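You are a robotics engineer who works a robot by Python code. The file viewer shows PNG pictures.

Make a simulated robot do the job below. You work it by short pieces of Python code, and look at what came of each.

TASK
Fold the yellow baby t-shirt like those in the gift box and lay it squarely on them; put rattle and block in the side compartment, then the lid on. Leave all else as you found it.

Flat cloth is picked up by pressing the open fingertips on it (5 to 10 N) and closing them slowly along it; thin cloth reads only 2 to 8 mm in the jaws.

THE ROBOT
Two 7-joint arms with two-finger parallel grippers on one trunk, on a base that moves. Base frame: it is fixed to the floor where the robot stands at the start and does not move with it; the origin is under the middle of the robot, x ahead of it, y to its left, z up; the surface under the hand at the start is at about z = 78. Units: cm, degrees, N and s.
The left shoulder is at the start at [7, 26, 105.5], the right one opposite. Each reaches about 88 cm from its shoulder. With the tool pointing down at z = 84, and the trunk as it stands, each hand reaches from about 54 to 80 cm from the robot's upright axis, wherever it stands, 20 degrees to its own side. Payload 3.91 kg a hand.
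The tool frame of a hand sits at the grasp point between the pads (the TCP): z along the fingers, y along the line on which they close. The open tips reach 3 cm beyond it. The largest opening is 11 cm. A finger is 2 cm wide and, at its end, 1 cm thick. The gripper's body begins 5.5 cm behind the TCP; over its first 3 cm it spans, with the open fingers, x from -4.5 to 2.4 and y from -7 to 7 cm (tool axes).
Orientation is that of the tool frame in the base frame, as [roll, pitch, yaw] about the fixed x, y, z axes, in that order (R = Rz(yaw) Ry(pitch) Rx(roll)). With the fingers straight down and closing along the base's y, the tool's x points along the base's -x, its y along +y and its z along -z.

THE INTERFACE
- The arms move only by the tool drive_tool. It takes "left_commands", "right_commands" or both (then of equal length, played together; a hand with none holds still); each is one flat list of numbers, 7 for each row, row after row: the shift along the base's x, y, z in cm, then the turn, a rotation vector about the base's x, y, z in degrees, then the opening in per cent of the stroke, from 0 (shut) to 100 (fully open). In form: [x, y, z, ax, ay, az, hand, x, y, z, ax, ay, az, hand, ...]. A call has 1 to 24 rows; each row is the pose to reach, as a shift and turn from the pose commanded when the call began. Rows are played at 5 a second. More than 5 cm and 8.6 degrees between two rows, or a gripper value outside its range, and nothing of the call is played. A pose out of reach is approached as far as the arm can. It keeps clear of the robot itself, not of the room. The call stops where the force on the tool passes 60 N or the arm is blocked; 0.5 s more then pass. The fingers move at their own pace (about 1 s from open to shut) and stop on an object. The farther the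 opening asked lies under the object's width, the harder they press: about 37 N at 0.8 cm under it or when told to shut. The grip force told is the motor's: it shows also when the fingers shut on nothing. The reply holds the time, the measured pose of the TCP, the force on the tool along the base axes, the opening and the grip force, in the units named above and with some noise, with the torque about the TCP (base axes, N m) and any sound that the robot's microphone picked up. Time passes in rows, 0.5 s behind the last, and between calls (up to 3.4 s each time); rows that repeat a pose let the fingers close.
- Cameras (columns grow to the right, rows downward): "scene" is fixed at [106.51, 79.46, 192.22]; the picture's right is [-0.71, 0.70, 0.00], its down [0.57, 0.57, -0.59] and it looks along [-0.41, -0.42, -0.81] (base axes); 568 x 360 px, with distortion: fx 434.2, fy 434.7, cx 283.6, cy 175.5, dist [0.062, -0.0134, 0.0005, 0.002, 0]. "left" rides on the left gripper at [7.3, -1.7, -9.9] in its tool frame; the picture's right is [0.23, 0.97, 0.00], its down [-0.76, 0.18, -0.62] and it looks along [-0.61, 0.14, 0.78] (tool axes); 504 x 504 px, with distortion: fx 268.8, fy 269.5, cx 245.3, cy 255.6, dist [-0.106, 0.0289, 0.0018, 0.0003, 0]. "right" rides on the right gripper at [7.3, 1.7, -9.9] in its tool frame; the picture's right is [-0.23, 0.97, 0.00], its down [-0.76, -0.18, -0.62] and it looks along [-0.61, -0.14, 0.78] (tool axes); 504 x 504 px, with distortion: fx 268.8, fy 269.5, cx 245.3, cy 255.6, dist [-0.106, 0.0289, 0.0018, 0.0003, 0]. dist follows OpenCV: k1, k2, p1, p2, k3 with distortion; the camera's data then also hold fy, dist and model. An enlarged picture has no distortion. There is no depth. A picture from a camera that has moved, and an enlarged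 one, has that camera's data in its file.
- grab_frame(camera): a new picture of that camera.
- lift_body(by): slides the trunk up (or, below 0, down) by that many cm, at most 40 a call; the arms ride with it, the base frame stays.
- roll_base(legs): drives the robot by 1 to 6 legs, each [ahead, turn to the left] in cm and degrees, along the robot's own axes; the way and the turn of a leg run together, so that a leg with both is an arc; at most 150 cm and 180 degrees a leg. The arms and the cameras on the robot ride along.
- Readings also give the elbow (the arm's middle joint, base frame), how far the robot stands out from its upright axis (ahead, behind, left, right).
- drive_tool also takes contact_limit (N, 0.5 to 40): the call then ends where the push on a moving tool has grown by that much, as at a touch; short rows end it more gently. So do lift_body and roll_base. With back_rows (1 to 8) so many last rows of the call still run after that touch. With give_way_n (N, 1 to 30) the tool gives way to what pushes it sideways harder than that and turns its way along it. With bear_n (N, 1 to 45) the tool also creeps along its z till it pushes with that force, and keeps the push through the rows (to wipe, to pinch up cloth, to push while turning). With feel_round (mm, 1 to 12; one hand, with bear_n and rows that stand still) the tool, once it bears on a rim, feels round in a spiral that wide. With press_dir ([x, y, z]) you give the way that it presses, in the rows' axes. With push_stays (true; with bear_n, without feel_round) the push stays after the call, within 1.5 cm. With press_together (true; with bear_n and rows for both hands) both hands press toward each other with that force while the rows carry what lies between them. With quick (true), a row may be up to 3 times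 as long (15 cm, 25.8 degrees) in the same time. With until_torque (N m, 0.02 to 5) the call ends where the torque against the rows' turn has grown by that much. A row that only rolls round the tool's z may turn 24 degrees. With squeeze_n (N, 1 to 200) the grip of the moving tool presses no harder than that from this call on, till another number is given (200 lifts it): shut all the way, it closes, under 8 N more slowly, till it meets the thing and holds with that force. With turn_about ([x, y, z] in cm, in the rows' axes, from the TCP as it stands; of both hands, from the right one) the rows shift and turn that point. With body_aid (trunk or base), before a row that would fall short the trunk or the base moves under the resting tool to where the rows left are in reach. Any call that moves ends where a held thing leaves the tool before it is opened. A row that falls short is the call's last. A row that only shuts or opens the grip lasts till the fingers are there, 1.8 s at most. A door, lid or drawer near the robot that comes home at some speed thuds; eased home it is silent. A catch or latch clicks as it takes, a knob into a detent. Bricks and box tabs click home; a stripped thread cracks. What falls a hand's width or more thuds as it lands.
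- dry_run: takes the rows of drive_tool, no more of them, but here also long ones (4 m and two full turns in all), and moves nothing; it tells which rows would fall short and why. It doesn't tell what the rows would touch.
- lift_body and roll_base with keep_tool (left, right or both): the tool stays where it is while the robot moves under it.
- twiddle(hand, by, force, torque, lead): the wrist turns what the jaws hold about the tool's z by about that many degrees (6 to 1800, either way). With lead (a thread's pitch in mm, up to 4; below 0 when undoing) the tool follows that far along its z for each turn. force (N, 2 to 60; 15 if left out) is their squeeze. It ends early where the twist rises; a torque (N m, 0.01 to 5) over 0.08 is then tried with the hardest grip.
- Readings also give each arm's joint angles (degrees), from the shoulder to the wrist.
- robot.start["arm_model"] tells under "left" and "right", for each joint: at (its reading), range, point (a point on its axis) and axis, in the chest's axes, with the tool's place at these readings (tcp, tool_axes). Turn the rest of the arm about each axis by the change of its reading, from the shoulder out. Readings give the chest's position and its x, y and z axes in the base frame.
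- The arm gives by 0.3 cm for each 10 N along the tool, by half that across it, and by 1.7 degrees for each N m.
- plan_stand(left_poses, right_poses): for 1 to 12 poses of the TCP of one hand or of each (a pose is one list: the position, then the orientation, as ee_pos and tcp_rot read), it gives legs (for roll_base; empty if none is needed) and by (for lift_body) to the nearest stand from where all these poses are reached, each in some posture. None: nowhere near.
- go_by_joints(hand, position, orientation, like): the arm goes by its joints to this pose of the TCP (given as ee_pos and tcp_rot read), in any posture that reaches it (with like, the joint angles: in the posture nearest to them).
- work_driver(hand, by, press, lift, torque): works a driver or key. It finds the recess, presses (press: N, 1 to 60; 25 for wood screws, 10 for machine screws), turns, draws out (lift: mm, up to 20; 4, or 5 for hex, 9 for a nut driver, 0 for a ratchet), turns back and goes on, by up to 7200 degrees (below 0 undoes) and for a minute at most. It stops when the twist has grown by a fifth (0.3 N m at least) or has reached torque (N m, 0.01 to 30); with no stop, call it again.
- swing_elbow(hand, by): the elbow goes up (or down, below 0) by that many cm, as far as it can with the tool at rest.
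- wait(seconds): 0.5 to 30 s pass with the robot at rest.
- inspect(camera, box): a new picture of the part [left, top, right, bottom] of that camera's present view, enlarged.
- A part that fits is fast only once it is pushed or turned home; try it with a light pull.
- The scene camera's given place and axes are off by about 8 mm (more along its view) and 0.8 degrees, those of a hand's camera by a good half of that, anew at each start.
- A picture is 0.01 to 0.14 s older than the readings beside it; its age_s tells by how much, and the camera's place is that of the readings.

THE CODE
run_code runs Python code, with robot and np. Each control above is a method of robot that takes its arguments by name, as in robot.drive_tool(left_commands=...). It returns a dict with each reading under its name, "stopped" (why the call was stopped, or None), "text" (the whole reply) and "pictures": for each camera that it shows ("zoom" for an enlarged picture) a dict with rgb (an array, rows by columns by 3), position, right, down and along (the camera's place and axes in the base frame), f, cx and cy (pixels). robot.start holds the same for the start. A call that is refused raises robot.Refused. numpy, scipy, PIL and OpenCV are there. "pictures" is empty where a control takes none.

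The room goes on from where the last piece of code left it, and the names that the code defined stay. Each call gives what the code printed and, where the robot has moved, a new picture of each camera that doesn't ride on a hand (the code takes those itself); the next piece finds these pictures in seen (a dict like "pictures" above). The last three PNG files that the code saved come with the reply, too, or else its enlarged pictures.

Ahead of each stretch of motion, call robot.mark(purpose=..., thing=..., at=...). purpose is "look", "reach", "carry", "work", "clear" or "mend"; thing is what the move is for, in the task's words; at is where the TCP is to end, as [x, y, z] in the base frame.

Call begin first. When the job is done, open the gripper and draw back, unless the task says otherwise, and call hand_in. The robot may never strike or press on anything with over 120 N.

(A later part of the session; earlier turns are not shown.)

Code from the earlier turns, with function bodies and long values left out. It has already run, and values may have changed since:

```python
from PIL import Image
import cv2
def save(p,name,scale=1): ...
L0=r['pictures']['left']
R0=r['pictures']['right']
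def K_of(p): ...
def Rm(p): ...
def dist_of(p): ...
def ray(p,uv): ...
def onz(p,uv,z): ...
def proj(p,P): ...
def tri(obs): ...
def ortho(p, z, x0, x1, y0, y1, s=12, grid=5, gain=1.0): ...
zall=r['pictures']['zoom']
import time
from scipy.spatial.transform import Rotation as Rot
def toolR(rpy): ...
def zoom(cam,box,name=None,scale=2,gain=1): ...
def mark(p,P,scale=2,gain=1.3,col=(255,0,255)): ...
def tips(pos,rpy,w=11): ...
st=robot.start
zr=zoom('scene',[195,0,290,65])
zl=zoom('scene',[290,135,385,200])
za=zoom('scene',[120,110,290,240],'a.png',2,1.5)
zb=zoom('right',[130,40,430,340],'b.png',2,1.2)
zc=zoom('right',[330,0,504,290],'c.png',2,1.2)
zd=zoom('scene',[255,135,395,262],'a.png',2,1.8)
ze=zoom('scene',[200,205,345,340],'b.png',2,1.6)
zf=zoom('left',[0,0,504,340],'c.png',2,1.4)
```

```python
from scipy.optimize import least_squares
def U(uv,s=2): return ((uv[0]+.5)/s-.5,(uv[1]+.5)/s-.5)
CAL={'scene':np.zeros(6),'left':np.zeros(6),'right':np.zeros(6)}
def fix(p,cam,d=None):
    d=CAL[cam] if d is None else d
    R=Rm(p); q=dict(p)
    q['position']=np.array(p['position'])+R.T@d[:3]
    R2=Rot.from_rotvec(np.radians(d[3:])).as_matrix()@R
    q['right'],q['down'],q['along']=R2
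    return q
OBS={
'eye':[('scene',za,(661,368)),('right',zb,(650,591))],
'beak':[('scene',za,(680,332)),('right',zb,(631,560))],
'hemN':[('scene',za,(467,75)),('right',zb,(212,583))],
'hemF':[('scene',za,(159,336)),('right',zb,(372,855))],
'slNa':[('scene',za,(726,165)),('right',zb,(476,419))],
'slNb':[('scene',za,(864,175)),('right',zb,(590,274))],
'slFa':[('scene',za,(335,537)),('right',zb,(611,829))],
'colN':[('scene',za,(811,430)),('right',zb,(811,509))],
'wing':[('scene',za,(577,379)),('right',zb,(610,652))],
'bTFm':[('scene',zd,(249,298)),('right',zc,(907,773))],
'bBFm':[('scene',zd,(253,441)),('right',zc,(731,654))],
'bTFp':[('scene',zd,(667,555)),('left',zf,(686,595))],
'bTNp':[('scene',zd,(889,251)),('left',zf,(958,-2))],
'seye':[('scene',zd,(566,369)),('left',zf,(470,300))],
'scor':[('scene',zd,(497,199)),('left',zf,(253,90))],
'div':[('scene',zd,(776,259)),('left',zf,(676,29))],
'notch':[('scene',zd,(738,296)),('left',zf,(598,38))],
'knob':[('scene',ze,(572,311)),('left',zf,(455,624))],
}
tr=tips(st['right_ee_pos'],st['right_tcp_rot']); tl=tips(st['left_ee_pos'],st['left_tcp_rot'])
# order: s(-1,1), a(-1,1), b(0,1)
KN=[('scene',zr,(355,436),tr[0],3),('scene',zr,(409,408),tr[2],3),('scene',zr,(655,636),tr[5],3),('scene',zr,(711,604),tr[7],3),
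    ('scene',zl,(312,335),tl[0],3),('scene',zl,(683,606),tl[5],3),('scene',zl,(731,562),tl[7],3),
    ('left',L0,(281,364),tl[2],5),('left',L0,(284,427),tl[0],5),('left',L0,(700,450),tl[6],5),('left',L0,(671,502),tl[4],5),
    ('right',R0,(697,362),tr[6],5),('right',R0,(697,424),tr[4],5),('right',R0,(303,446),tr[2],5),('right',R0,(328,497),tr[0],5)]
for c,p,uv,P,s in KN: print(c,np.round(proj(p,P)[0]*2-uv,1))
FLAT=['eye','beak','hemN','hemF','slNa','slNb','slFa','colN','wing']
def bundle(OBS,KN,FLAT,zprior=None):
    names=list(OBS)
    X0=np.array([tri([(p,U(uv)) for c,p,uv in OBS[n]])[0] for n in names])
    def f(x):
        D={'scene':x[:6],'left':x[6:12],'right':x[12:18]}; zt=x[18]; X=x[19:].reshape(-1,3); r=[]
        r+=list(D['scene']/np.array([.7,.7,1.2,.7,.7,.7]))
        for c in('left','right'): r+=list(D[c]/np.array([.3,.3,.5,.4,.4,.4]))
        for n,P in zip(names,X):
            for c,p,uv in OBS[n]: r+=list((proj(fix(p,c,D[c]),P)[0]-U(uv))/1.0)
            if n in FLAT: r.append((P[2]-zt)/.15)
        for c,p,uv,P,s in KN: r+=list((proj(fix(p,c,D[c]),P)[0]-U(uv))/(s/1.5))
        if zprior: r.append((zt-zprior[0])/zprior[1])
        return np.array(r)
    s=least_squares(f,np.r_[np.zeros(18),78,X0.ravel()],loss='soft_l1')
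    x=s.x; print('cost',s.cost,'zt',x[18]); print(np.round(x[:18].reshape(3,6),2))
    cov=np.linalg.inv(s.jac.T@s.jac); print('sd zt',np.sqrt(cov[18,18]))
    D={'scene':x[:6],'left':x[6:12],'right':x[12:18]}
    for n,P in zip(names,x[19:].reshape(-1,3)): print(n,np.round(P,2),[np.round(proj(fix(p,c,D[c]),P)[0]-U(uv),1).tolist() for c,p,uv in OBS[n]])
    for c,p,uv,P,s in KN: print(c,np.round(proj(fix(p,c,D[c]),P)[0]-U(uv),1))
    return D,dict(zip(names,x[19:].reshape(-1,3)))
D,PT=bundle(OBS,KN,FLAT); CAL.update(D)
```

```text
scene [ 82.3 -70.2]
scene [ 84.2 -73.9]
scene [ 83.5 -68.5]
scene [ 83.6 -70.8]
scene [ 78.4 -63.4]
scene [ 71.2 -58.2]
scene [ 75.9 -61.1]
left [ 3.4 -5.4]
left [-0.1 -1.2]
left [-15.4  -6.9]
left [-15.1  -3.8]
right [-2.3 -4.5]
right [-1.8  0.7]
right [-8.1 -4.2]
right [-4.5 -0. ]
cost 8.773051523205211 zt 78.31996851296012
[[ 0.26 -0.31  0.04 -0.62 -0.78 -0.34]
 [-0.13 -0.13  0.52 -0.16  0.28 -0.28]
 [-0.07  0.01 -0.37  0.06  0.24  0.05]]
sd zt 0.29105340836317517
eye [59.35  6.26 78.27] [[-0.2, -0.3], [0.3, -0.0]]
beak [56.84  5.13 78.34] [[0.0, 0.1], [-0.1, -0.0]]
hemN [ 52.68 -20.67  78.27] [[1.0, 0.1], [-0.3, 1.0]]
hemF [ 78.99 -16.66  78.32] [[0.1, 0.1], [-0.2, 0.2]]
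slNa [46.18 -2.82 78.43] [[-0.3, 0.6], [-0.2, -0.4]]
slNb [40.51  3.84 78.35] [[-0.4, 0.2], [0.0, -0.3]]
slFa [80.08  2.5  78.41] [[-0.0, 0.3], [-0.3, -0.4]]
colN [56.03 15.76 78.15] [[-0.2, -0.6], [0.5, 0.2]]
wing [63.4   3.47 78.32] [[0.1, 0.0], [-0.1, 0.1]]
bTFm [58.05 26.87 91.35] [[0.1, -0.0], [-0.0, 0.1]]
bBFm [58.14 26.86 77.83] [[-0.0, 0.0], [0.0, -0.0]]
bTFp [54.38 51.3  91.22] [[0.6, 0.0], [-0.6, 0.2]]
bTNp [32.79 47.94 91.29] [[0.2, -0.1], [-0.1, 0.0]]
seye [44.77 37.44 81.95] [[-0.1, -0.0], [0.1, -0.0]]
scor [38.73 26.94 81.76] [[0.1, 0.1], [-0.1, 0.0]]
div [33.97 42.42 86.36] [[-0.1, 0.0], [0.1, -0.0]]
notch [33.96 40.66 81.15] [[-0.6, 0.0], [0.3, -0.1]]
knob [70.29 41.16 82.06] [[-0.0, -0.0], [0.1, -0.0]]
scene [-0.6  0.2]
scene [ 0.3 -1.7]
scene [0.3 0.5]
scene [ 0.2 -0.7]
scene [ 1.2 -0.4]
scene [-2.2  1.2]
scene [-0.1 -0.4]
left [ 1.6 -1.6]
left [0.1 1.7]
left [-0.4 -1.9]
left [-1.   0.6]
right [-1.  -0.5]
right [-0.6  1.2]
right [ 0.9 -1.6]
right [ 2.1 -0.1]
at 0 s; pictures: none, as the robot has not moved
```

```python
TH=np.radians(8.75)
eu=np.array([np.cos(TH),np.sin(TH),0]); ev=np.array([-np.sin(TH),np.cos(TH),0]); ez=np.array([0,0,1.])
RT=np.array([eu,ev,ez]).T   # table->base
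def T2B(p): return np.array(p,float)@RT.T
def B2T(p): return np.array(p,float)@RT
def orthoT(p,z,x0,x1,y0,y1,s=12,grid=5,gain=1.0,pts=None):
    H=int((x1-x0)*s); W=int((y1-y0)*s)
    xs=x1-(np.arange(H)+.5)/s; ys=y1-(np.arange(W)+.5)/s
    X,Y=np.meshgrid(xs,ys,indexing='ij')
    uv=proj(p,T2B(np.stack([X.ravel(),Y.ravel(),np.full(X.size,z)],1))).reshape(H,W,2).astype(np.float32)
    im=cv2.remap(p['rgb'],uv[...,0],uv[...,1],cv2.INTER_CUBIC)
    im=np.clip(im.astype(float)*gain,0,255).astype(np.uint8)
    if grid:
        ov=im.copy()
        for x in np.arange(np.ceil(x0/grid)*grid,x1,grid):
            v=int((x1-x)*s); cv2.line(ov,(0,v),(W,v),(255,255,255),1)
        for y in np.arange(np.ceil(y0/grid)*grid,y1,grid):
            u=int((y1-y)*s); cv2.line(ov,(u,0),(u,H),(255,255,255),1)
        im=cv2.addWeighted(ov,.3,im,.7,0)
        for x in np.arange(np.ceil(x0/grid)*grid,x1,grid):
            v=int((x1-x)*s); cv2.putText(im,'%g'%x,(2,v-2),0,.45,(255,255,255),1)
        for y in np.arange(np.ceil(y0/grid)*grid,y1,grid):
            u=int((y1-y)*s); cv2.putText(im,'%g'%y,(u+2,12),0,.45,(255,255,255),1)
    if pts is not None:
        for q in pts: cv2.drawMarker(im,(int((y1-q[1])*s),int((x1-q[0])*s)),(255,0,255),cv2.MARKER_CROSS,11,1)
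    return im
for n,P in PT.items(): print(n,np.round(B2T(P),2))
save(orthoT(fix(zall,'scene'),78.2,33,95,-35,50,13,gain=1.4),'a.png')
save(orthoT(fix(za,'scene'),78.3,36,86,-32,20,20,gain=1.4),'b.png')
save(orthoT(fix(L0,'left'),81.9,35,65,14,46,30,gain=1.5),'c.png')
```

```text
eye [59.61 -2.84 78.27]
beak [56.95 -3.58 78.34]
hemN [ 48.92 -28.45  78.27]
hemF [ 75.53 -28.48  78.32]
slNa [45.22 -9.81 78.43]
slNb [40.63 -2.36 78.35]
slFa [79.53 -9.71 78.41]
colN [57.78  7.06 78.15]
wing [63.19 -6.22 78.32]
bTFm [61.46 17.73 91.35]
bBFm [61.55 17.7  77.83]
bTFp [61.55 42.43 91.22]
bTNp [39.7  42.39 91.29]
seye [49.94 30.2  81.95]
scor [42.38 20.74 81.76]
div [40.02 36.76 86.36]
notch [39.75 35.02 81.15]
knob [75.73 29.99 82.06]
at 0 s; pictures: a.png, b.png, c.png
```

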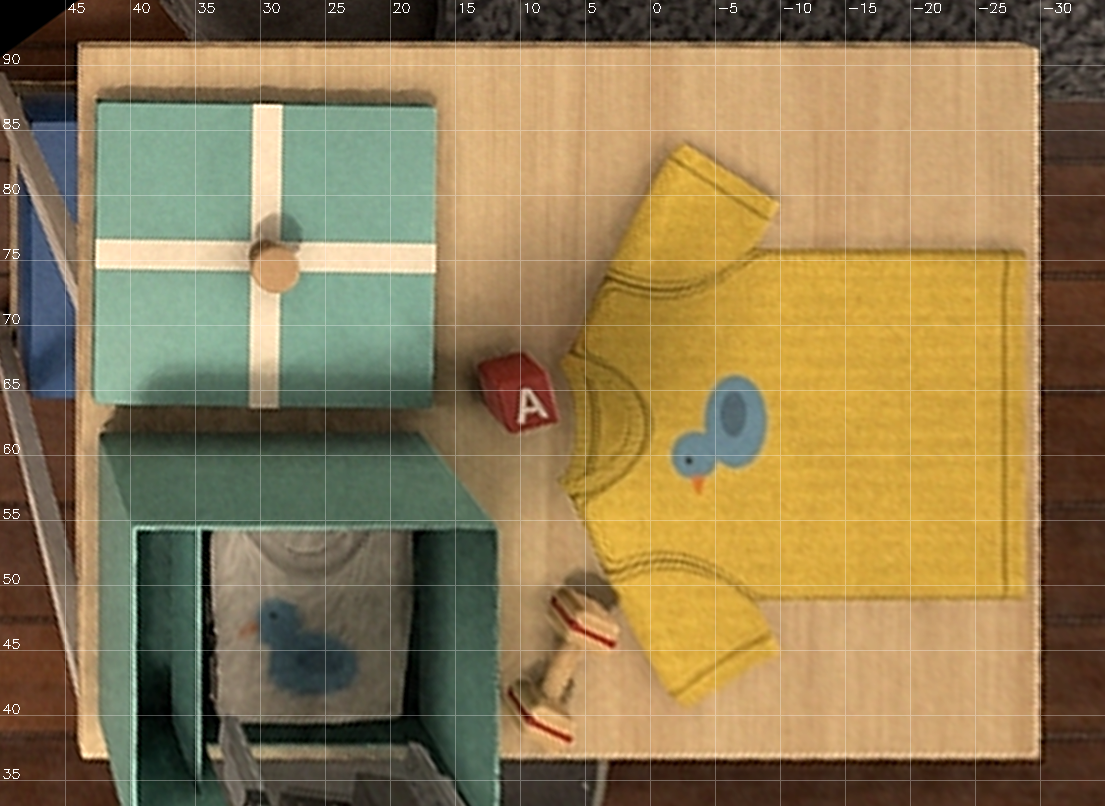

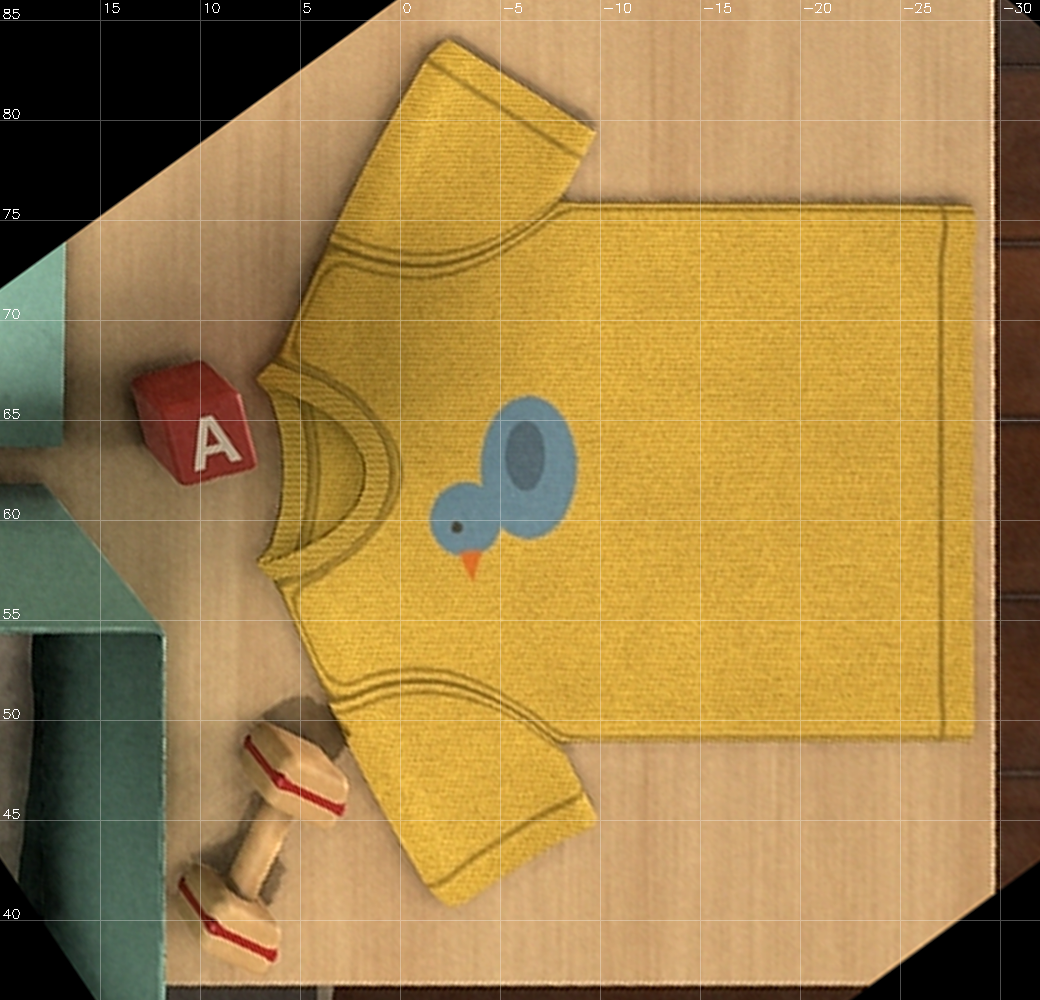

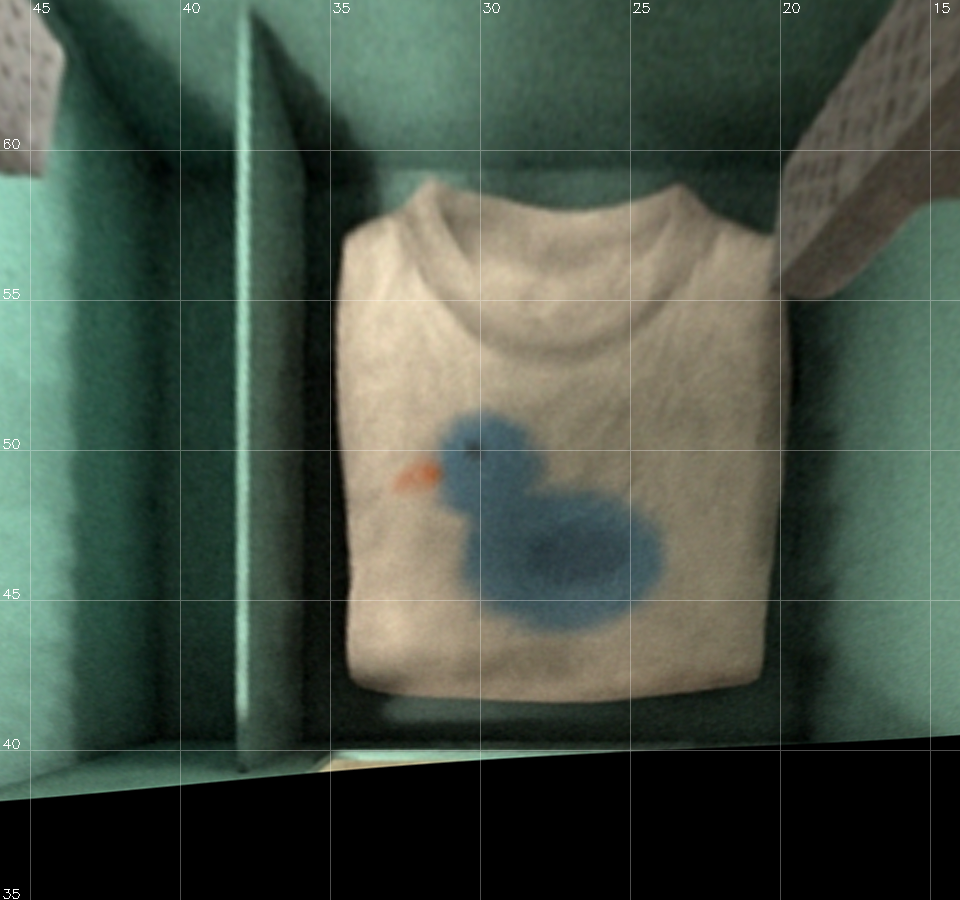

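```python
AM=st['arm_model']
def fk(hand,q,full=False):
    m=AM[hand]; R=np.eye(3); t=np.zeros(3); pts=[];axs=[]
    for i in range(7):
        a=np.array(m['axis'][i]); a=a/np.linalg.norm(a); p=np.array(m['point'][i])
        pts.append(R@p+t); axs.append(R@a)
        Ri=Rot.from_rotvec(a*np.radians(q[i]-m['at'][i])).as_matrix()
        t=t+R@(p-Ri@p); R=R@Ri
    P=R@np.array(m['tcp'])+t; Rt=R@np.array(m['tool_axes']).T
    return (P,Rt,np.array(pts),np.array(axs)) if full else (P,Rt)
def ik(hand,P,Rt,q0,it=120):
    q=np.array(q0,float); rg=np.array(AM[hand]['range']); lo=rg[:,0]+3; hi=rg[:,1]-3
    for k in range(it):
        p,R,pts,axs=fk(hand,q,True)
        e=np.r_[P-p,20*Rot.from_matrix(Rt@R.T).as_rotvec()]
        if np.linalg.norm(e)<.05: break
        J=np.vstack([np.cross(axs,p-pts).T,20*axs.T])
        w=np.ones(7)
        for _ in range(2):
            Jw=J*w; dq=w*(Jw.T@np.linalg.solve(Jw@Jw.T+1.0*np.eye(6),e))
            w=np.where(((q<=lo+1e-6)&(dq<0))|((q>=hi-1e-6)&(dq>0)),0,w)
        dq=np.degrees(dq); m=abs(dq).max()
        if m>15: dq*=15/m
        q=np.clip(q+dq,lo,hi)
    return q,np.linalg.norm(e)
for h in('left','right'):
    print(h,fk(h,AM[h]['at'])[0])
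    for e in (2,10,20,30,60,90,120,144):
        q=list(AM[h]['at']); q[3]=e; _,_,pts,_=fk(h,q,True); print(e,np.round(np.linalg.norm(pts[5]-pts[1]),1),end='; ')
    print()
# tool orientation in table frame: yaw = direction of tool x (camera side) ; tilt about horizontal
def RTool(camdir,tilt=0,tiltdir=0):
    # fingers down, camera (tool x) toward angle camdir (deg from +u); then fingers lean by tilt toward angle tiltdir
    c=np.radians(camdir); x=np.array([np.cos(c),np.sin(c),0]); z=np.array([0,0,-1.]); R=np.array([x,np.cross(z,x),z]).T
    d=np.array([np.cos(np.radians(tiltdir)),np.sin(np.radians(tiltdir)),0])
    return RT@Rot.from_rotvec(np.cross(z,d)*np.radians(tilt)).as_matrix()@R
def rpy(R): return Rot.from_matrix(R).as_euler('xyz',degrees=True)
def pose6(p,R): return [float(a) for a in np.r_[T2B(p),rpy(R)]]
Lp=[pose6([69.5,2.8,81],RTool(90)),pose6([84,2.8,110],RTool(90,45,0)),pose6([52,2.8,81],RTool(90,45,0)),pose6([79,-5.5,81],RTool(90))]
Rp=[pose6([69.5,-27,81],RTool(-90)),pose6([84,-27,110],RTool(-90,45,0)),pose6([52,-27,81],RTool(-90,45,0)),pose6([72.5,-27,81],RTool(-90))]
print(robot.plan_stand(left_poses=Lp,right_poses=Rp)['text'])
print(robot.plan_stand(left_poses=Lp[:3],right_poses=Rp[:3])['text'])
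save(orthoT(fix(R0,'right'),30,0,70,-45,45,12,gain=1.5),'a.png')
zt_=zoom('scene',[230,220,420,360],'b.png',2,1.8)
```

```text
left [45.15 38.75 -5.72]
2 64.1; 10 64.3; 20 64.1; 30 63.5; 60 58.9; 90 50.6; 120 39.3; 144 29.0; 
right [38.19 -5.88  8.94]
2 66.7; 10 66.9; 20 66.7; 30 66.0; 60 61.0; 90 52.0; 120 39.8; 144 28.4; 
legs: None
by: None
legs: [[0.0, -45.0], [10.61, 0.0], [0.0, 60.0]]
by: 10.0
at 0 s; pictures: scene, a.png, b.png
```

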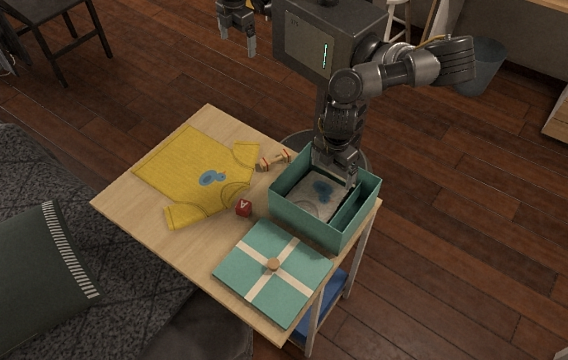

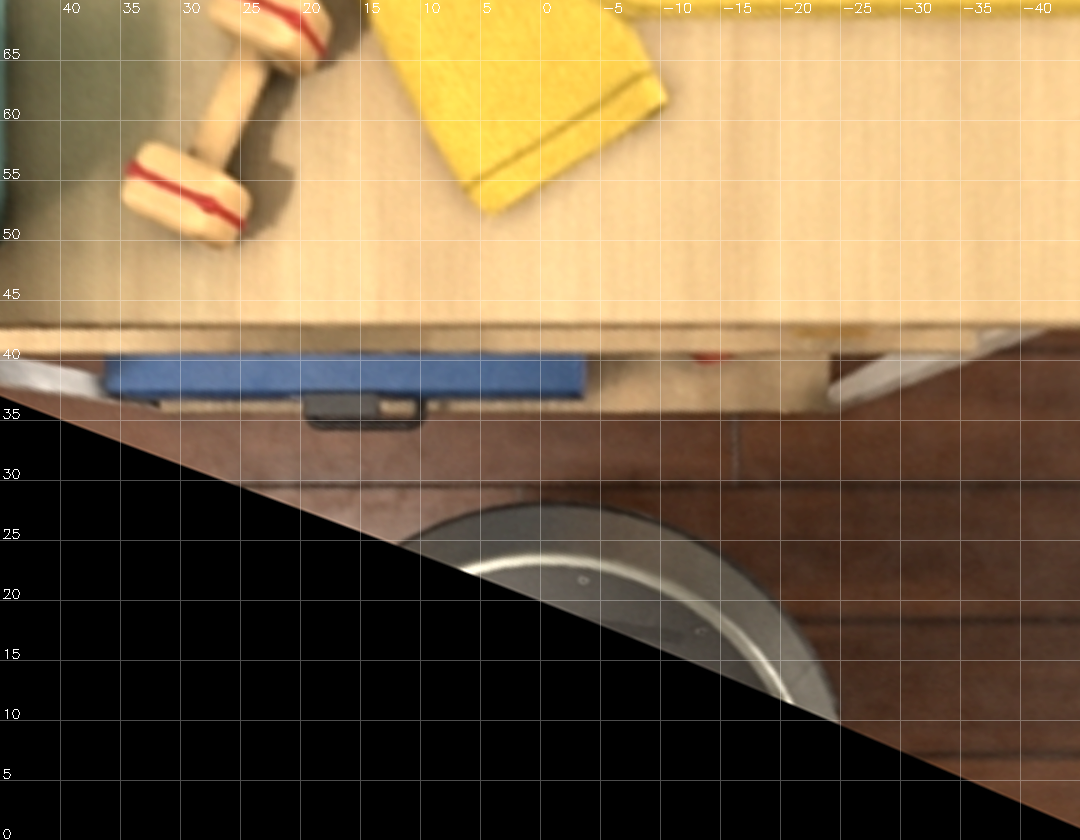

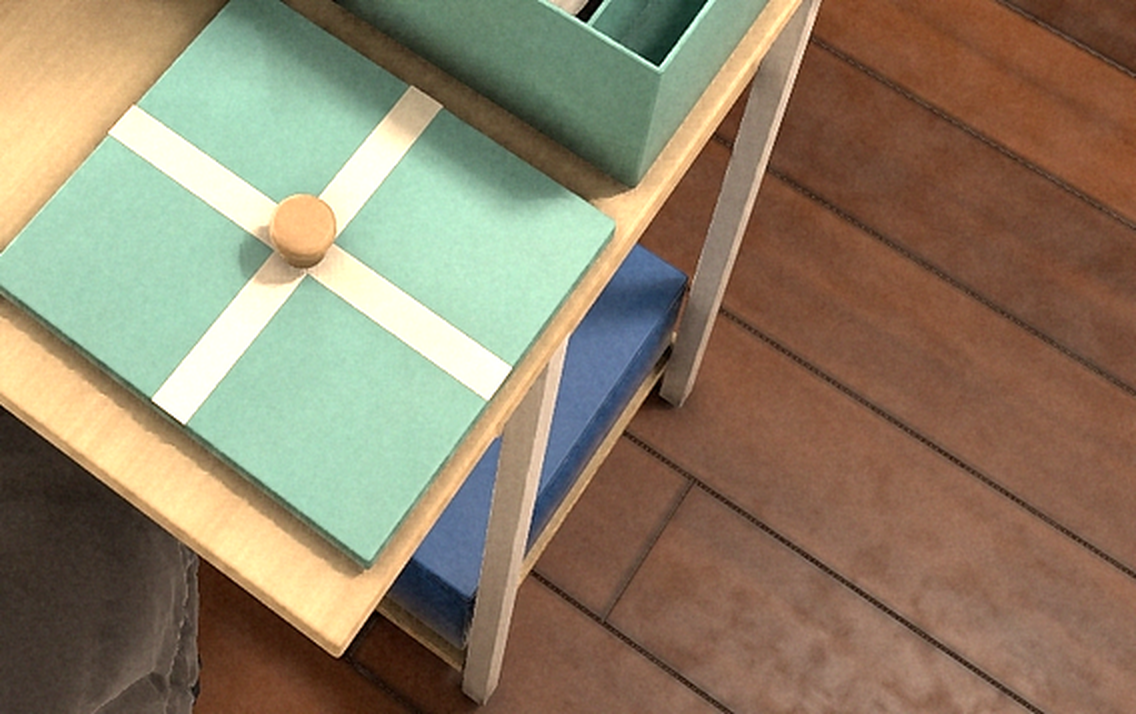

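```python
def rv(a,ang):
    K=np.array([[0,-a[2],a[1]],[a[2],0,-a[0]],[-a[1],a[0],0]]); return np.eye(3)+np.sin(ang)*K+(1-np.cos(ang))*K@K
_M={h:dict(ax=[np.array(a)/np.linalg.norm(a) for a in AM[h]['axis']],pt=[np.array(p) for p in AM[h]['point']],at=np.array(AM[h]['at']),tcp=np.array(AM[h]['tcp']),Rt=np.array(AM[h]['tool_axes']).T) for h in AM}
def fk(hand,q,full=False):
    m=_M[hand]; R=np.eye(3); t=np.zeros(3); pts=[];axs=[]; d=np.radians(np.array(q)-m['at'])
    for i in range(7):
        a=m['ax'][i]; p=m['pt'][i]
        pts.append(R@p+t); axs.append(R@a)
        Ri=rv(a,d[i]); t=t+R@(p-Ri@p); R=R@Ri
    P=R@m['tcp']+t; Rt=R@m['Rt']
    return (P,Rt,np.array(pts),np.array(axs)) if full else (P,Rt)
def tochest(stand,p,R):
    # stand=(u,v,heading in table frame,chest z); p in table frame, R in base frame
    Rc=Rot.from_euler('z',stand[2],degrees=True).as_matrix()
    return Rc.T@(np.array(p,float)-np.array([stand[0],stand[1],stand[3]])),Rc.T@RT.T@R
rng=np.random.default_rng(0)
def ikany(hand,stand,p,R,n=6):
    P,Rt=tochest(stand,p,R); rg=np.array(AM[hand]['range']); best=(None,99)
    seeds=[AM[hand]['at']]+[rng.uniform(rg[:,0],rg[:,1])*.8 for _ in range(n)]
    for s in seeds:
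        q,e=ik(hand,P,Rt,s,50)
        if e<best[1]: best=(q,e)
        if e<.1: break
    return best
t0=time.time()
for cz in (105.5,115,125,135):
    print('chest',cz)
    for x in range(75,29,-5):
        print(x,' '.join('%s'%('#' if ikany('left',(0,0,0,cz),[x,y,81],RTool(135),4)[1]<.1 else '.') for y in range(40,-21,-10)))
print(time.time()-t0)
```

```text
chest 105.5
75 . # # . . . .
70 . # # . # . .
65 # # . # # . .
60 # # # . # . .
55 # . # # # . .
50 # # . # # # .
45 # # # # . # .
40 # # # # # # .
35 # . . # . . .
30 . . . . . . .
chest 115
75 . . . . . . .
70 . # # # . . .
65 # # # # # . .
60 # # # # # . .
55 # # # . . . .
50 # # . # # # .
45 # # # # # . .
40 # # # . . . .
35 # # # # . . .
30 # . . . . . .
chest 125
75 . . . . . . .
70 # # # . . . .
65 # # # # # . .
60 # # # # # . .
55 # . # # # . .
50 # . # # # # .
45 # . # . # # .
40 # # # # . # .
35 # . # # . # .
30 # # . # # # .
chest 135
75 . . . . . . .
70 . . . . . . .
65 . # # . . . .
60 # # # # # . .
55 # # # # # . .
50 # # # # . . .
45 # # # # # # .
40 # # # . # # .
35 # # . # # # .
30 # # # # # # .
20.34339141845703
at 0 s; pictures: none, as the robot has not moved
```

```python
from scipy.interpolate import PchipInterpolator
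from scipy.spatial.transform import Slerp
S={'r':st}
def upd(r):
    if 'left_ee_pos' in r: S['r']=r
    return r
def cur(h):
    r=S['r']; return B2T(r[h+'_ee_pos']),toolR(r[h+'_tcp_rot'])
OP={'left':100.,'right':100.}
def path(h,wps,start=None):
    # wps: (row, pos in table frame, R, opening %); smooth through them
    p0,R0_=cur(h) if start is None else start
    ts=np.array([0]+[w[0] for w in wps],float); P=np.array([p0]+[w[1] for w in wps],float); O=np.array([OP[h]]+[w[3] for w in wps],float)
    t=np.arange(1,int(ts[-1])+1)
    Pi=PchipInterpolator(ts,P)(t); Oi=np.interp(t,ts,O)
    Ri=Slerp(ts,Rot.from_matrix([R0_]+[w[2] for w in wps]))(t).as_matrix()
    return [(p,R,o) for p,R,o in zip(Pi,Ri,Oi)]
def rows(h,pth,start=None):
    p0,R0_=cur(h) if start is None else start; out=[]
    for p,R,o in pth: out+=list(T2B(np.array(p)-p0))+list(Rot.from_matrix(R@R0_.T).as_rotvec(degrees=True))+[float(np.clip(o,0,100))]
    return [round(float(a),3) for a in out]
def steps(rw):
    a=np.vstack([np.zeros(7),np.array(rw).reshape(-1,7)]); d=np.linalg.norm(np.diff(a[:,:3],axis=0),axis=1)
    Rr=Rot.from_rotvec(a[:,3:6],degrees=True); g=np.degrees((Rr[1:]*Rr[:-1].inv()).magnitude()); return round(d.max(),2),round(g.max(),2)
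def stand_now():
    r=S['r']; x,y,hd=r['robot x, y, heading']; p=B2T([x,y,0]); return (p[0],p[1],hd-np.degrees(TH),r['chest position'][2])
def asif(stand,p,R):
    # pose that, from the present stand, is the same as (p,R) from another stand
    P,Rt=tochest(stand,p,R); s=stand_now(); Rc=Rot.from_euler('z',s[2],degrees=True).as_matrix()
    return Rc@P+np.array([s[0],s[1],s[3]]),RT@Rc@Rt
def dry(L=None,R=None,stand=None):
    kw={}
    for h,w in(('left',L),('right',R)):
        if w is None: continue
        pth=[(*(asif(stand,p,Rr) if stand else (p,Rr)),50) for p,Rr in w]
        kw[h+'_commands']=rows(h,pth)
    r=robot.dry_run(**kw); print(r['text']); return r
stand1=(5,-.5,-4.25,105.5)
for cd in(90,-90):
    Lw=[([54.6,2.2,95],RTool(90)),([54.6,2.2,81],RTool(90)),([52,2.2,95],RTool(90)),([41,2.2,110],RTool(90)),([58,2.2,98],RTool(90)),([72,2.2,82],RTool(90))]
    Rw=[([55.7,-27,95],RTool(cd)),([55.7,-27,81],RTool(cd)),([52,-27,95],RTool(cd)),([41,-27,110],RTool(cd)),([58,-27,98],RTool(cd)),([71,-27,82],RTool(cd))]
    dry(Lw,Rw,stand1)
zrs=zoom('scene',[228,138,303,222],'a.png',2,1.6)
zrr=zoom('right',[330,60,430,160],'b.png',2,1.2)
```

```text
left hand would fall short: row 1, 2, 3, 4, 5, 6 (row 1: joint 2, 5 at its end (1 is at the shoulder); short by 17.2 cm and 44.0 degrees; another posture of the arm reaches the last pose; with body_aid the robot looks for a place from which the rows are in reach)
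left hand would fall short: row 1, 2, 3, 4, 5, 6 (row 1: joint 2, 5 at its end (1 is at the shoulder); short by 17.1 cm and 44.0 degrees; another posture of the arm reaches the last pose; with body_aid the robot looks for a place from which the rows are in reach)
right hand would fall short: row 1, 2, 3, 4, 5, 6 (row 1: joint 1, 3, 7 at its end (1 is at the shoulder); short by 24.5 cm and 78.0 degrees; another posture of the arm reaches the last pose; with body_aid the robot looks for a place from which the rows are in reach)
at 0 s; pictures: scene, a.png, b.png
```

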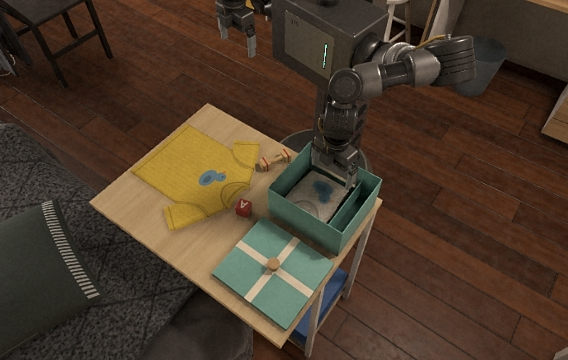

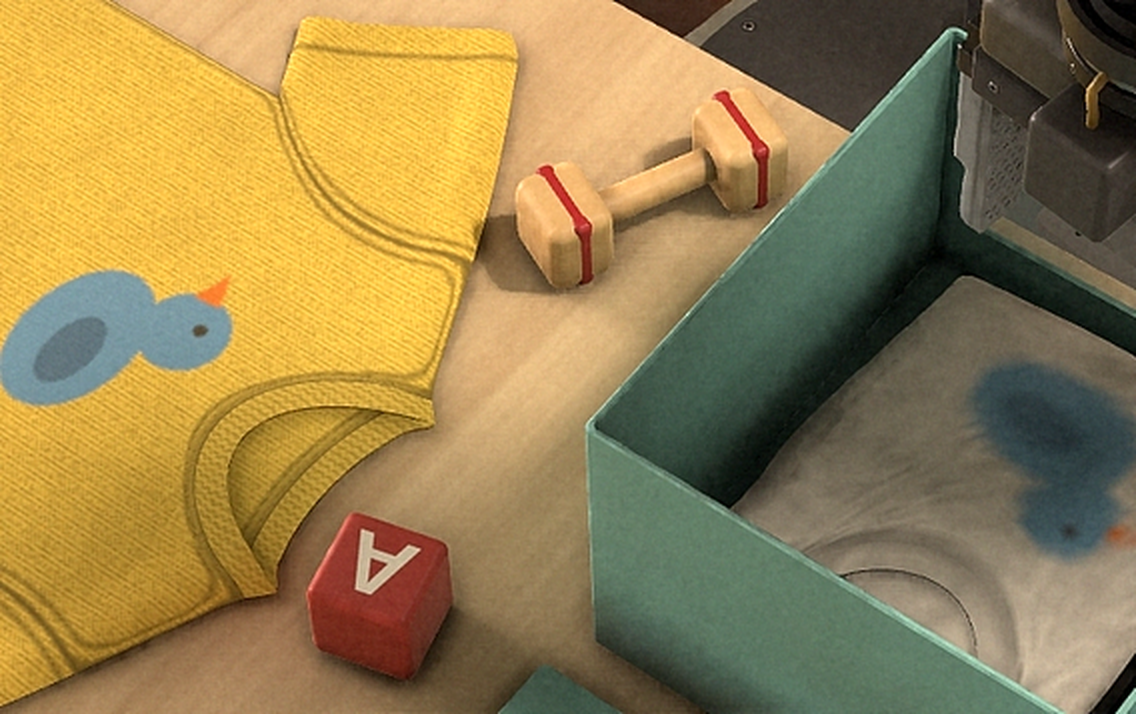

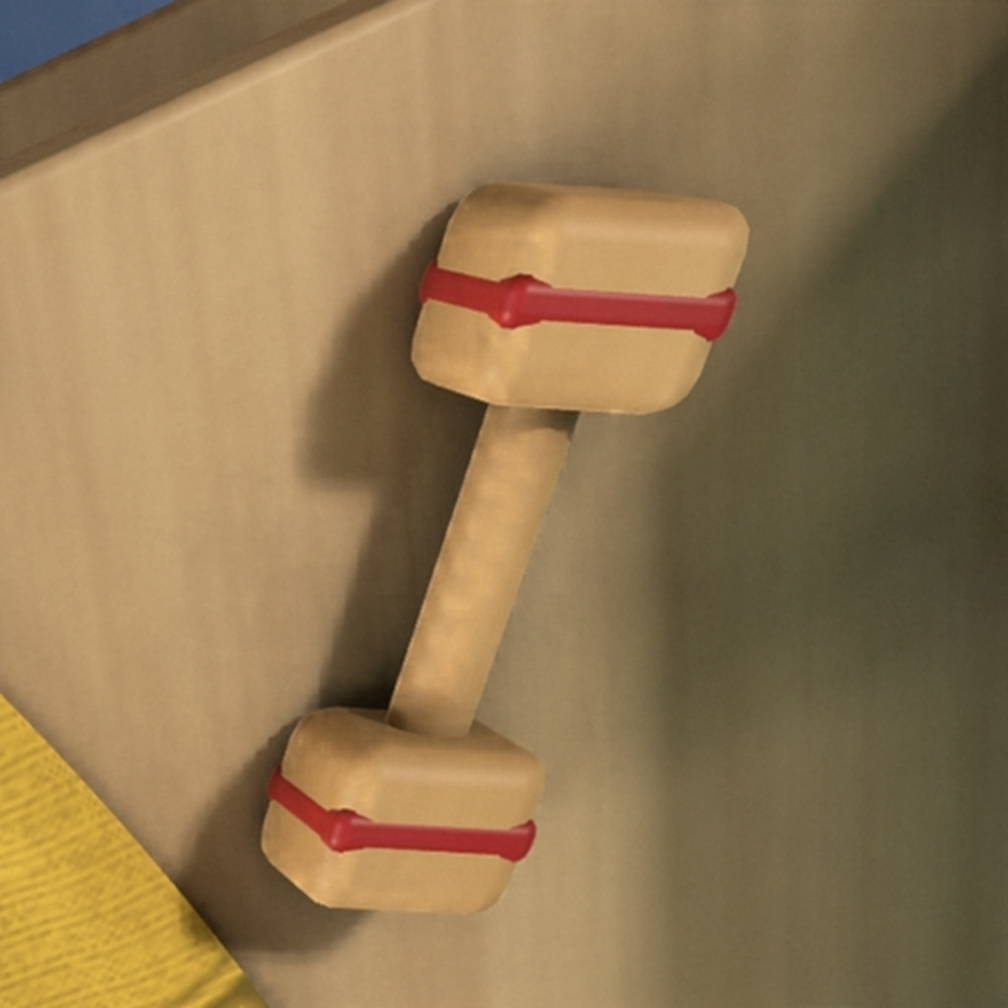

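```python
a=fix(zrs,'scene'); b=fix(zrr,'right')
for n,(p,q) in {'far top -v':((546,170),(343,830)),'far top +v':((583,229),(522,838)),'near top -v':((722,96),(520,300)),'near top +v':((762,151),(718,312))}.items():
    X,res=tri([(a,U(p)),(b,U(q))]); print(n,np.round(B2T(X),2),np.round(res,2))
def sols(hand,stand,p,R,n=60):
    P,Rt=tochest(stand,p,R); rg=np.array(AM[hand]['range']); out=[]
    for k in range(n):
        q,e=ik(hand,P,Rt,rng.uniform(rg[:,0],rg[:,1]),60)
        if e<.1:
            _,_,pts,_=fk(hand,q,True); mg=np.min(np.minimum(q-rg[:,0],rg[:,1]-q)); out.append((mg,q,pts[3]))
    out.sort(key=lambda t:-t[0]); return out
np.set_printoptions(precision=1,suppress=True,linewidth=160)
for p in([54.6,2.2,81],[41,2.2,110],[72,2.2,82]):
    print(p)
    for mg,q,el in sols('left',stand1,p,RTool(90))[:12]: print(round(mg),q,el)
```

```text
far top -v [47.41  4.6  81.3 ] [0.04 0.04]
far top +v [48.79  7.51 81.22] [0.01 0.01]
near top -v [40.35  7.92 81.3 ] [0.02 0.02]
near top +v [41.67 10.79 81.27] [0.02 0.02]
[54.6, 2.2, 81]
22 [ 115.2    3.5 -125.4  102.8  -52.1   17.6  101.6] [42.1 25.8 14.5]
15 [ 105.9    7.9 -110.3  100.7  -69.5   12.2   96.5] [43.7 28.3  9.4]
13 [ 105.     8.2 -108.7  100.5  -71.1   11.6   96. ] [43.8 28.5  8.8]
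12 [ 104.3    8.4 -107.7  100.3  -72.2   11.2   95.7] [43.9 28.6  8.5]
10 [ 103.     8.8 -105.6  100.   -74.4   10.3   95.1] [44.1 28.8  7.7]
9 [ 122.4   -2.5 -138.5  104.2  -35.5   21.1  107. ] [40.1 22.3 18.3]
5 [ 100.1    9.3 -101.1   99.3  -79.1    8.3   94. ] [44.3 29.1  6.1]
3 [ 99.    9.5 -99.3  99.  -80.9   7.5  93.6] [44.4 29.2  5.4]
3 [ 98.9   9.5 -99.2  98.9 -81.    7.5  93.6] [44.4 29.2  5.4]
3 [ 98.9   9.5 -99.2  99.  -81.    7.5  93.6] [44.4 29.2  5.4]
3 [ 98.9   9.5 -99.2  98.9 -81.    7.5  93.6] [44.4 29.2  5.4]
[41, 2.2, 110]
21 [ 148.9   11.1 -101.4  112.9  -63.2   52.9  113.3] [27.  30.3 32. ]
15 [ 155.4    9.8 -110.9  113.8  -50.5   54.9  116.4] [23.7 29.6 33.9]
3 [ 167.     4.  -129.6  114.9  -23.8   57.5  123.3] [17.4 26.2 36.5]
3 [139.1  11.2 -87.2 111.3 -81.   49.1 109.8] [31.6 30.3 28.6]
3 [139.   11.2 -87.1 111.3 -81.   49.  109.8] [31.6 30.3 28.6]
[72, 2.2, 82]
9 [ 105.3   -9.1 -137.8   47.6  -58.9   43.9   66.9] [43.3 18.   7.6]
9 [ 105.5   -9.  -138.1   47.9  -58.3   44.    67.4] [43.3 18.   7.7]
7 [ 106.    -9.1 -139.5   49.   -56.3   44.7   69.1] [43.3 18.   8. ]
7 [ 106.1   -9.1 -140.    49.2  -55.7   45.    69.6] [43.2 18.   8. ]
7 [  99.3  -10.6 -124.1   32.7  -77.4   34.9   48.7] [43.5 16.5  4.2]
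5 [  98.6  -11.1 -122.8   30.5  -79.    33.9   46.7] [43.5 16.1  3.9]
4 [  98.1  -11.7 -122.1   28.3  -80.3   33.4   44.9] [43.4 15.7  3.5]
3 [  97.9  -12.  -121.8   27.4  -80.8   33.1   44.2] [43.3 15.6  3.4]
3 [  97.8  -11.9 -121.8   27.4  -80.8   33.1   44.2] [43.4 15.6  3.4]
3 [  97.9  -11.8 -121.5   27.6  -80.9   32.8   44.2] [43.4 15.7  3.4]
3 [  97.9  -11.8 -121.4   27.6  -80.9   32.7   44.2] [43.4 15.7  3.4]
3 [  97.9  -11.8 -121.4   27.7  -80.9   32.7   44.2] [43.4 15.7  3.4]
at 0 s; pictures: none, as the robot has not moved
```

```python
def fromchest(stand,P,Rt=None):
    Rc=Rot.from_euler('z',stand[2],degrees=True).as_matrix(); return P@Rc.T+np.array([stand[0],stand[1],stand[3]])
q0=np.array(st['left_joint angles'])
for tgt in([54.6,2.2,100],):
    ss=sols('left',stand1,tgt,RTool(90),40)
    for mg,q,el in ss[:4]: print(round(mg),q,el)
    q1=ss[0][1]
    for t in np.linspace(0,1,11):
        P,Rt,pts,_=fk('left',q0+(q1-q0)*t,True); print(round(t,1),fromchest(stand1,P),Rt[:,2],fromchest(stand1,pts[3]))
def track(hand,stand,poses,q,verbose=True):
    rg=np.array(AM[hand]['range']); mid=rg.mean(1); half=(rg[:,1]-rg[:,0])/2; out=[]
    for p,R in poses:
        P,Rt=tochest(stand,p,R)
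        for k in range(6):
            q,e=ik(hand,P,Rt,q,30)
            if k==5: break
            _,_,pts,axs=fk(hand,q,True); J=np.vstack([np.cross(axs,P-pts).T,20*axs.T]); n=np.linalg.svd(J)[2][-1]
            g=((q-mid)/half)**7/half; q=q-n*np.clip((n@g)*2000,-3,3)
        mg=np.minimum(q-rg[:,0],rg[:,1]-q); out.append((q.copy(),e))
        if verbose: print(np.array(p),q,'err %.1f margin %.0f (j%d)'%(e,mg.min(),mg.argmin()+1),'elbow',fromchest(stand,fk(hand,q,True)[2][3]))
    return out
print('left'); track('left',stand1,[(p,RTool(90)) for p in([54.6,2.2,100],[54.6,2.2,81],[52,2.2,95],[41,2.2,110],[58,2.2,98],[72,2.2,82],[43.5,-5.5,90],[45,-5.5,81],[56,-5.5,92],[68,-5.5,82])],q1)
print('right'); track('right',stand1,[(p,RTool(90)) for p in([50,-20,105],[55.7,-27,95],[55.7,-27,81],[52,-27,95],[41,-27,110],[58,-27,98],[71,-27,82],[52,-27,81],[65,-27,82])],np.array(st['right_joint angles']));
```

```text
22 [ 134.3    5.9 -117.2   97.4  -62.3   40.9   95.2] [35.1 27.2 25.5]
3 [ 125.     8.3 -101.8   94.3  -81.    34.    89.3] [38.4 28.4 21.2]
3 [ 125.     8.3 -101.8   94.3  -81.    34.    89.3] [38.4 28.4 21.2]
0.0 [52.9 34.8 99.8] [-0.  0. -1.] [ 32.1  48.1 129.5]
0.1 [ 50.5  43.2 100.6] [ 0.1 -0.2 -1. ] [ 24.   55.  126.3]
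0.2 [48.4 47.1 97.6] [ 0.2 -0.4 -0.9] [ 18.8  59.9 119.4]
0.3 [48.7 45.8 93.1] [ 0.3 -0.6 -0.8] [ 18.   62.3 110.8]
0.4 [51.1 39.7 89.8] [ 0.2 -0.7 -0.6] [ 21.8  62.  103.2]
0.5 [54.  30.4 89.2] [ 0.1 -0.8 -0.5] [29.  59.1 98.9]
0.6 [55.5 20.1 91.1] [-0.1 -0.9 -0.5] [37.3 54.1 99.2]
0.7 [54.9 10.8 93.7] [-0.2 -0.8 -0.6] [ 44.4  47.5 104.1]
0.8 [53.4  4.4 95.7] [-0.3 -0.6 -0.8] [ 48.1  39.9 112.4]
0.9 [52.9  1.5 97.1] [-0.2 -0.3 -0.9] [ 47.3  31.9 122.2]
1.0 [ 54.6   2.2 100. ] [ 0. -0. -1.] [ 42.  24. 131.]
left
[ 54.6   2.2 100. ] [ 134.2    6.  -117.1   97.4  -62.5   40.8   95.1] err 0.0 margin 22 (j5) elbow [ 42.1  24.  131. ]
[54.6  2.2 81. ] [ 111.6    5.6 -119.4  102.1  -59.3   15.6   99.4] err 0.0 margin 25 (j5) elbow [ 49.7  23.3 118.1]
[52.   2.2 95. ] [ 128.4    7.9 -113.1  106.2  -62.5   31.8  102.6] err 0.0 margin 22 (j5) elbow [ 44.4  25.  128.1]
[ 41.    2.2 110. ] [ 148.4   11.2 -100.6  112.8  -64.2   52.7  113.1] err 0.0 margin 20 (j5) elbow [ 34.4  27.7 137.4]
[58.   2.2 98. ] [ 130.6    4.1 -120.2   90.6  -62.8   40.2   89.6] err 0.0 margin 21 (j5) elbow [ 43.6  22.8 129. ]
[72.   2.2 82. ] [ 104.4   -9.1 -135.7   45.7  -62.    42.8   64.1] err 0.0 margin 11 (j3) elbow [ 49.6  14.1 112.6]
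[43.5 -5.5 90. ] [ 121.3   -3.1 -103.6  112.6  -63.6   23.1  121.6] err 0.0 margin 20 (j2) elbow [ 46.   17.4 124.4]
[45.  -5.5 81. ] [ 110.9   -5.6 -111.3  109.7  -61.3   12.1  118.7] err 0.0 margin 17 (j2) elbow [ 48.6  15.7 117.8]
[56.  -5.5 92. ] [ 122.3   -4.8 -115.6   86.7  -63.3   33.7   96.5] err 0.0 margin 18 (j2) elbow [ 45.8  16.5 124.4]
[68.  -5.5 82. ] [ 105.1  -15.9 -132.2   47.3  -62.6   41.3   72.3] err 0.0 margin 7 (j2) elbow [ 47.9   9.7 112.8]
right
[ 50 -20 105] [ 144.2   18.8 -120.9  107.5  -64.5   45.2  -99.3] err 0.0 margin 20 (j5) elbow [ 32.  -38.3 134.3]
[ 55.7 -27.   95. ] [ 130.6   24.5 -126.3  102.6  -65.3   31.8 -111. ] err 0.0 margin 19 (j5) elbow [ 37.1 -42.4 127.2]
[ 55.7 -27.   81. ] [ 112.3   26.6 -124.   104.1  -62.6   13.8 -109.3] err 0.0 margin 21 (j5) elbow [ 41.9 -44.  117.2]
[ 52 -27  95] [ 131.4   28.6 -122.2  111.7  -67.2   29.4 -105.5] err 0.0 margin 17 (j5) elbow [ 35.8 -44.7 127.1]
[ 41 -27 110] [ 156.8   32.4 -118.2  121.   -72.1   52.4 -101.4] err 0.0 margin 12 (j5) elbow [ 23.2 -46.  135.6]
[ 58 -27  98] [ 132.5   21.2 -128.    94.6  -66.9   37.3 -116.6] err 0.0 margin 17 (j5) elbow [ 37.1 -40.4 128.5]
[ 71 -27  82] [ 105.7    6.8 -134.5   53.1  -63.2   37.3 -135.2] err 0.0 margin 13 (j3) elbow [ 46.8 -32.  113.6]
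[ 52 -27  81] [ 111.8   30.  -120.6  113.1  -65.2   10.  -104.1] err 0.0 margin 19 (j5) elbow [ 41.  -46.  116.7]
[ 65 -27  82] [ 108.7   17.5 -125.    76.8  -65.4   23.8 -125.3] err 0.0 margin 19 (j5) elbow [ 44.7 -38.5 115.7]
at 0 s; pictures: none, as the robot has not moved
```

```python
np.set_printoptions(precision=2,suppress=True,linewidth=160)
def show(r):
    print('stopped:',r.get('stopped'),'t',r.get('time_s'))
    for h in('left','right'):
        print(h,B2T(r[h+'_ee_pos']),'z axis',B2T(toolR(r[h+'_tcp_rot'])[:,2]),'F',B2T(r[h+'_ft_force']),'w',r[h+'_grip_width'],'f',r[h+'_finger_force'],'q',r[h+'_joint angles'])
    print('stand',np.array(stand_now()))
    known=('time_s','left_','right_','trunk travel','robot x','stands out','chest ')
    for l in r['text'].split('\n'):
        if not l.startswith(known): print('>',l)
def drive(L=None,R=None,check=True,startL=None,startR=None,**kw):
    a={}
    if L is not None: a['left_commands']=rows('left',L,startL)
    if R is not None: a['right_commands']=rows('right',R,startR)
    print('steps',{k:steps(v) for k,v in a.items()})
    if check:
        t=robot.dry_run(**a)['text']; print('dry:',t)
        if 'fall short' in t and 'no row' not in t.lower(): raise SystemExit('falls short')
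    r=upd(robot.drive_tool(**a,**kw))
    if L is not None: OP['left']=L[-1][2]
    if R is not None: OP['right']=R[-1][2]
    show(r); return r
def mk(purpose,thing,at): robot.mark(purpose=purpose,thing=thing,at=[round(float(a),1) for a in T2B(at)])
mk('reach','yellow baby t-shirt',[55.7,-27,81])
r=upd(robot.roll_base(legs=[[5,4.5]])); show(r)
pl,Rl=cur('left')
Lp=path('left',[(12,pl+[1,-2,12],Rl,60)]); Rp=path('right',[(12,[55.7,-27,95],RTool(92),41)])
print(steps(rows('left',Lp)),steps(rows('right',Rp)))
print(robot.dry_run(left_commands=rows('left',Lp),right_commands=rows('right',Rp))['text'])
```

```text
stopped: None t 1.6
left [52.63 34.8  99.82] z axis [ 0. -0. -1.] F [-0.31 -0.05  0.2 ] w 11.0 f 0.2 q [-29.6, 136.9, 37.9, 112.5, -71.0, 35.2, 145.6]
right [ 42.44  -9.2  114.47] z axis [ 0.  0. -1.] F [-0.08  0.11  0.2 ] w 11.0 f 0.1 q [161.9, 6.5, -120.8, 104.5, -46.8, 63.8, -166.4]
stand [  4.54  -0.06  -4.05 105.49]
(np.float64(1.02), np.float64(0.0)) (np.float64(2.46), np.float64(7.0))
left hand would fall short: row 12 (row 12: joint 2, 5 at its end (1 is at the shoulder); short by 0.5 cm and 0.0 degrees; another posture of the arm reaches the last pose; with body_aid the robot looks for a place from which the rows are in reach)
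at 2 s; pictures: scene
```

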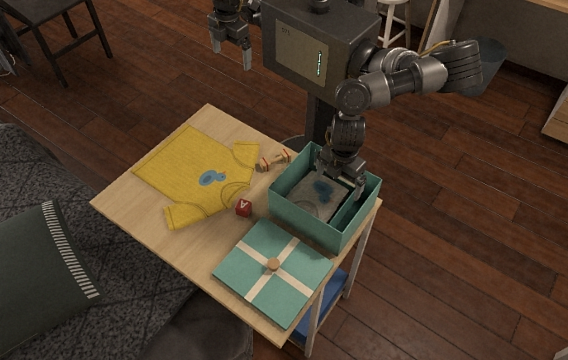

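```python
L1=robot.grab_frame(camera='left')['pictures']['left']
Lp=path('left',[(12,pl+[1,0,10],Rl,41)]); Rp=path('right',[(12,[55.7,-27,95],RTool(92),41)])
r=drive(Lp,Rp)
L2=robot.grab_frame(camera='left')['pictures']['left']; R2=robot.grab_frame(camera='right')['pictures']['right']
save(L2,'a.png',2); save(R2,'b.png',2)
ss=sols('left',stand_now(),[54.6,2.2,107],RTool(92),40)
for mg,q,el in ss[:4]: print(round(mg),q,el)
```

```text
steps {'left_commands': (np.float64(0.84), np.float64(0.0)), 'right_commands': (np.float64(2.46), np.float64(7.0))}
dry: every row is in reach
stopped: None t 5.2
left [ 53.8   34.75 109.75] z axis [ 0. -0. -1.] F [ 0.3  -0.05 -0.1 ] w 4.51 f 0.1 q [-21.8, 146.5, 33.5, 98.5, -77.1, 49.7, 132.7]
right [ 55.86 -26.94  94.92] z axis [-0.01 -0.   -1.  ] F [-0.03 -0.2   0.  ] w 4.51 f 0.0 q [130.1, 24.3, -125.9, 101.8, -66.0, 32.0, -113.6]
stand [  4.54  -0.06  -4.05 105.48]
> left joints allow a turn about the tool's z of: [300.0, -40.0]
> right joints allow a turn about the tool's z of: [290.0, -60.0]
14 [ 139.63    3.08 -116.43   87.22  -70.26   50.55   87.3 ] [32.6  25.25 28.03]
8 [ 137.12    3.7  -111.98   85.85  -76.35   48.14   84.72] [33.66 25.57 27.04]
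6 [ 136.4     3.87 -110.69   85.47  -78.     47.38   84.08] [33.95 25.65 26.75]
4 [ 135.4     4.05 -108.93   84.92  -80.23   46.37   83.2 ] [34.35 25.75 26.34]
at 5 s; pictures: scene, a.png, b.png
```

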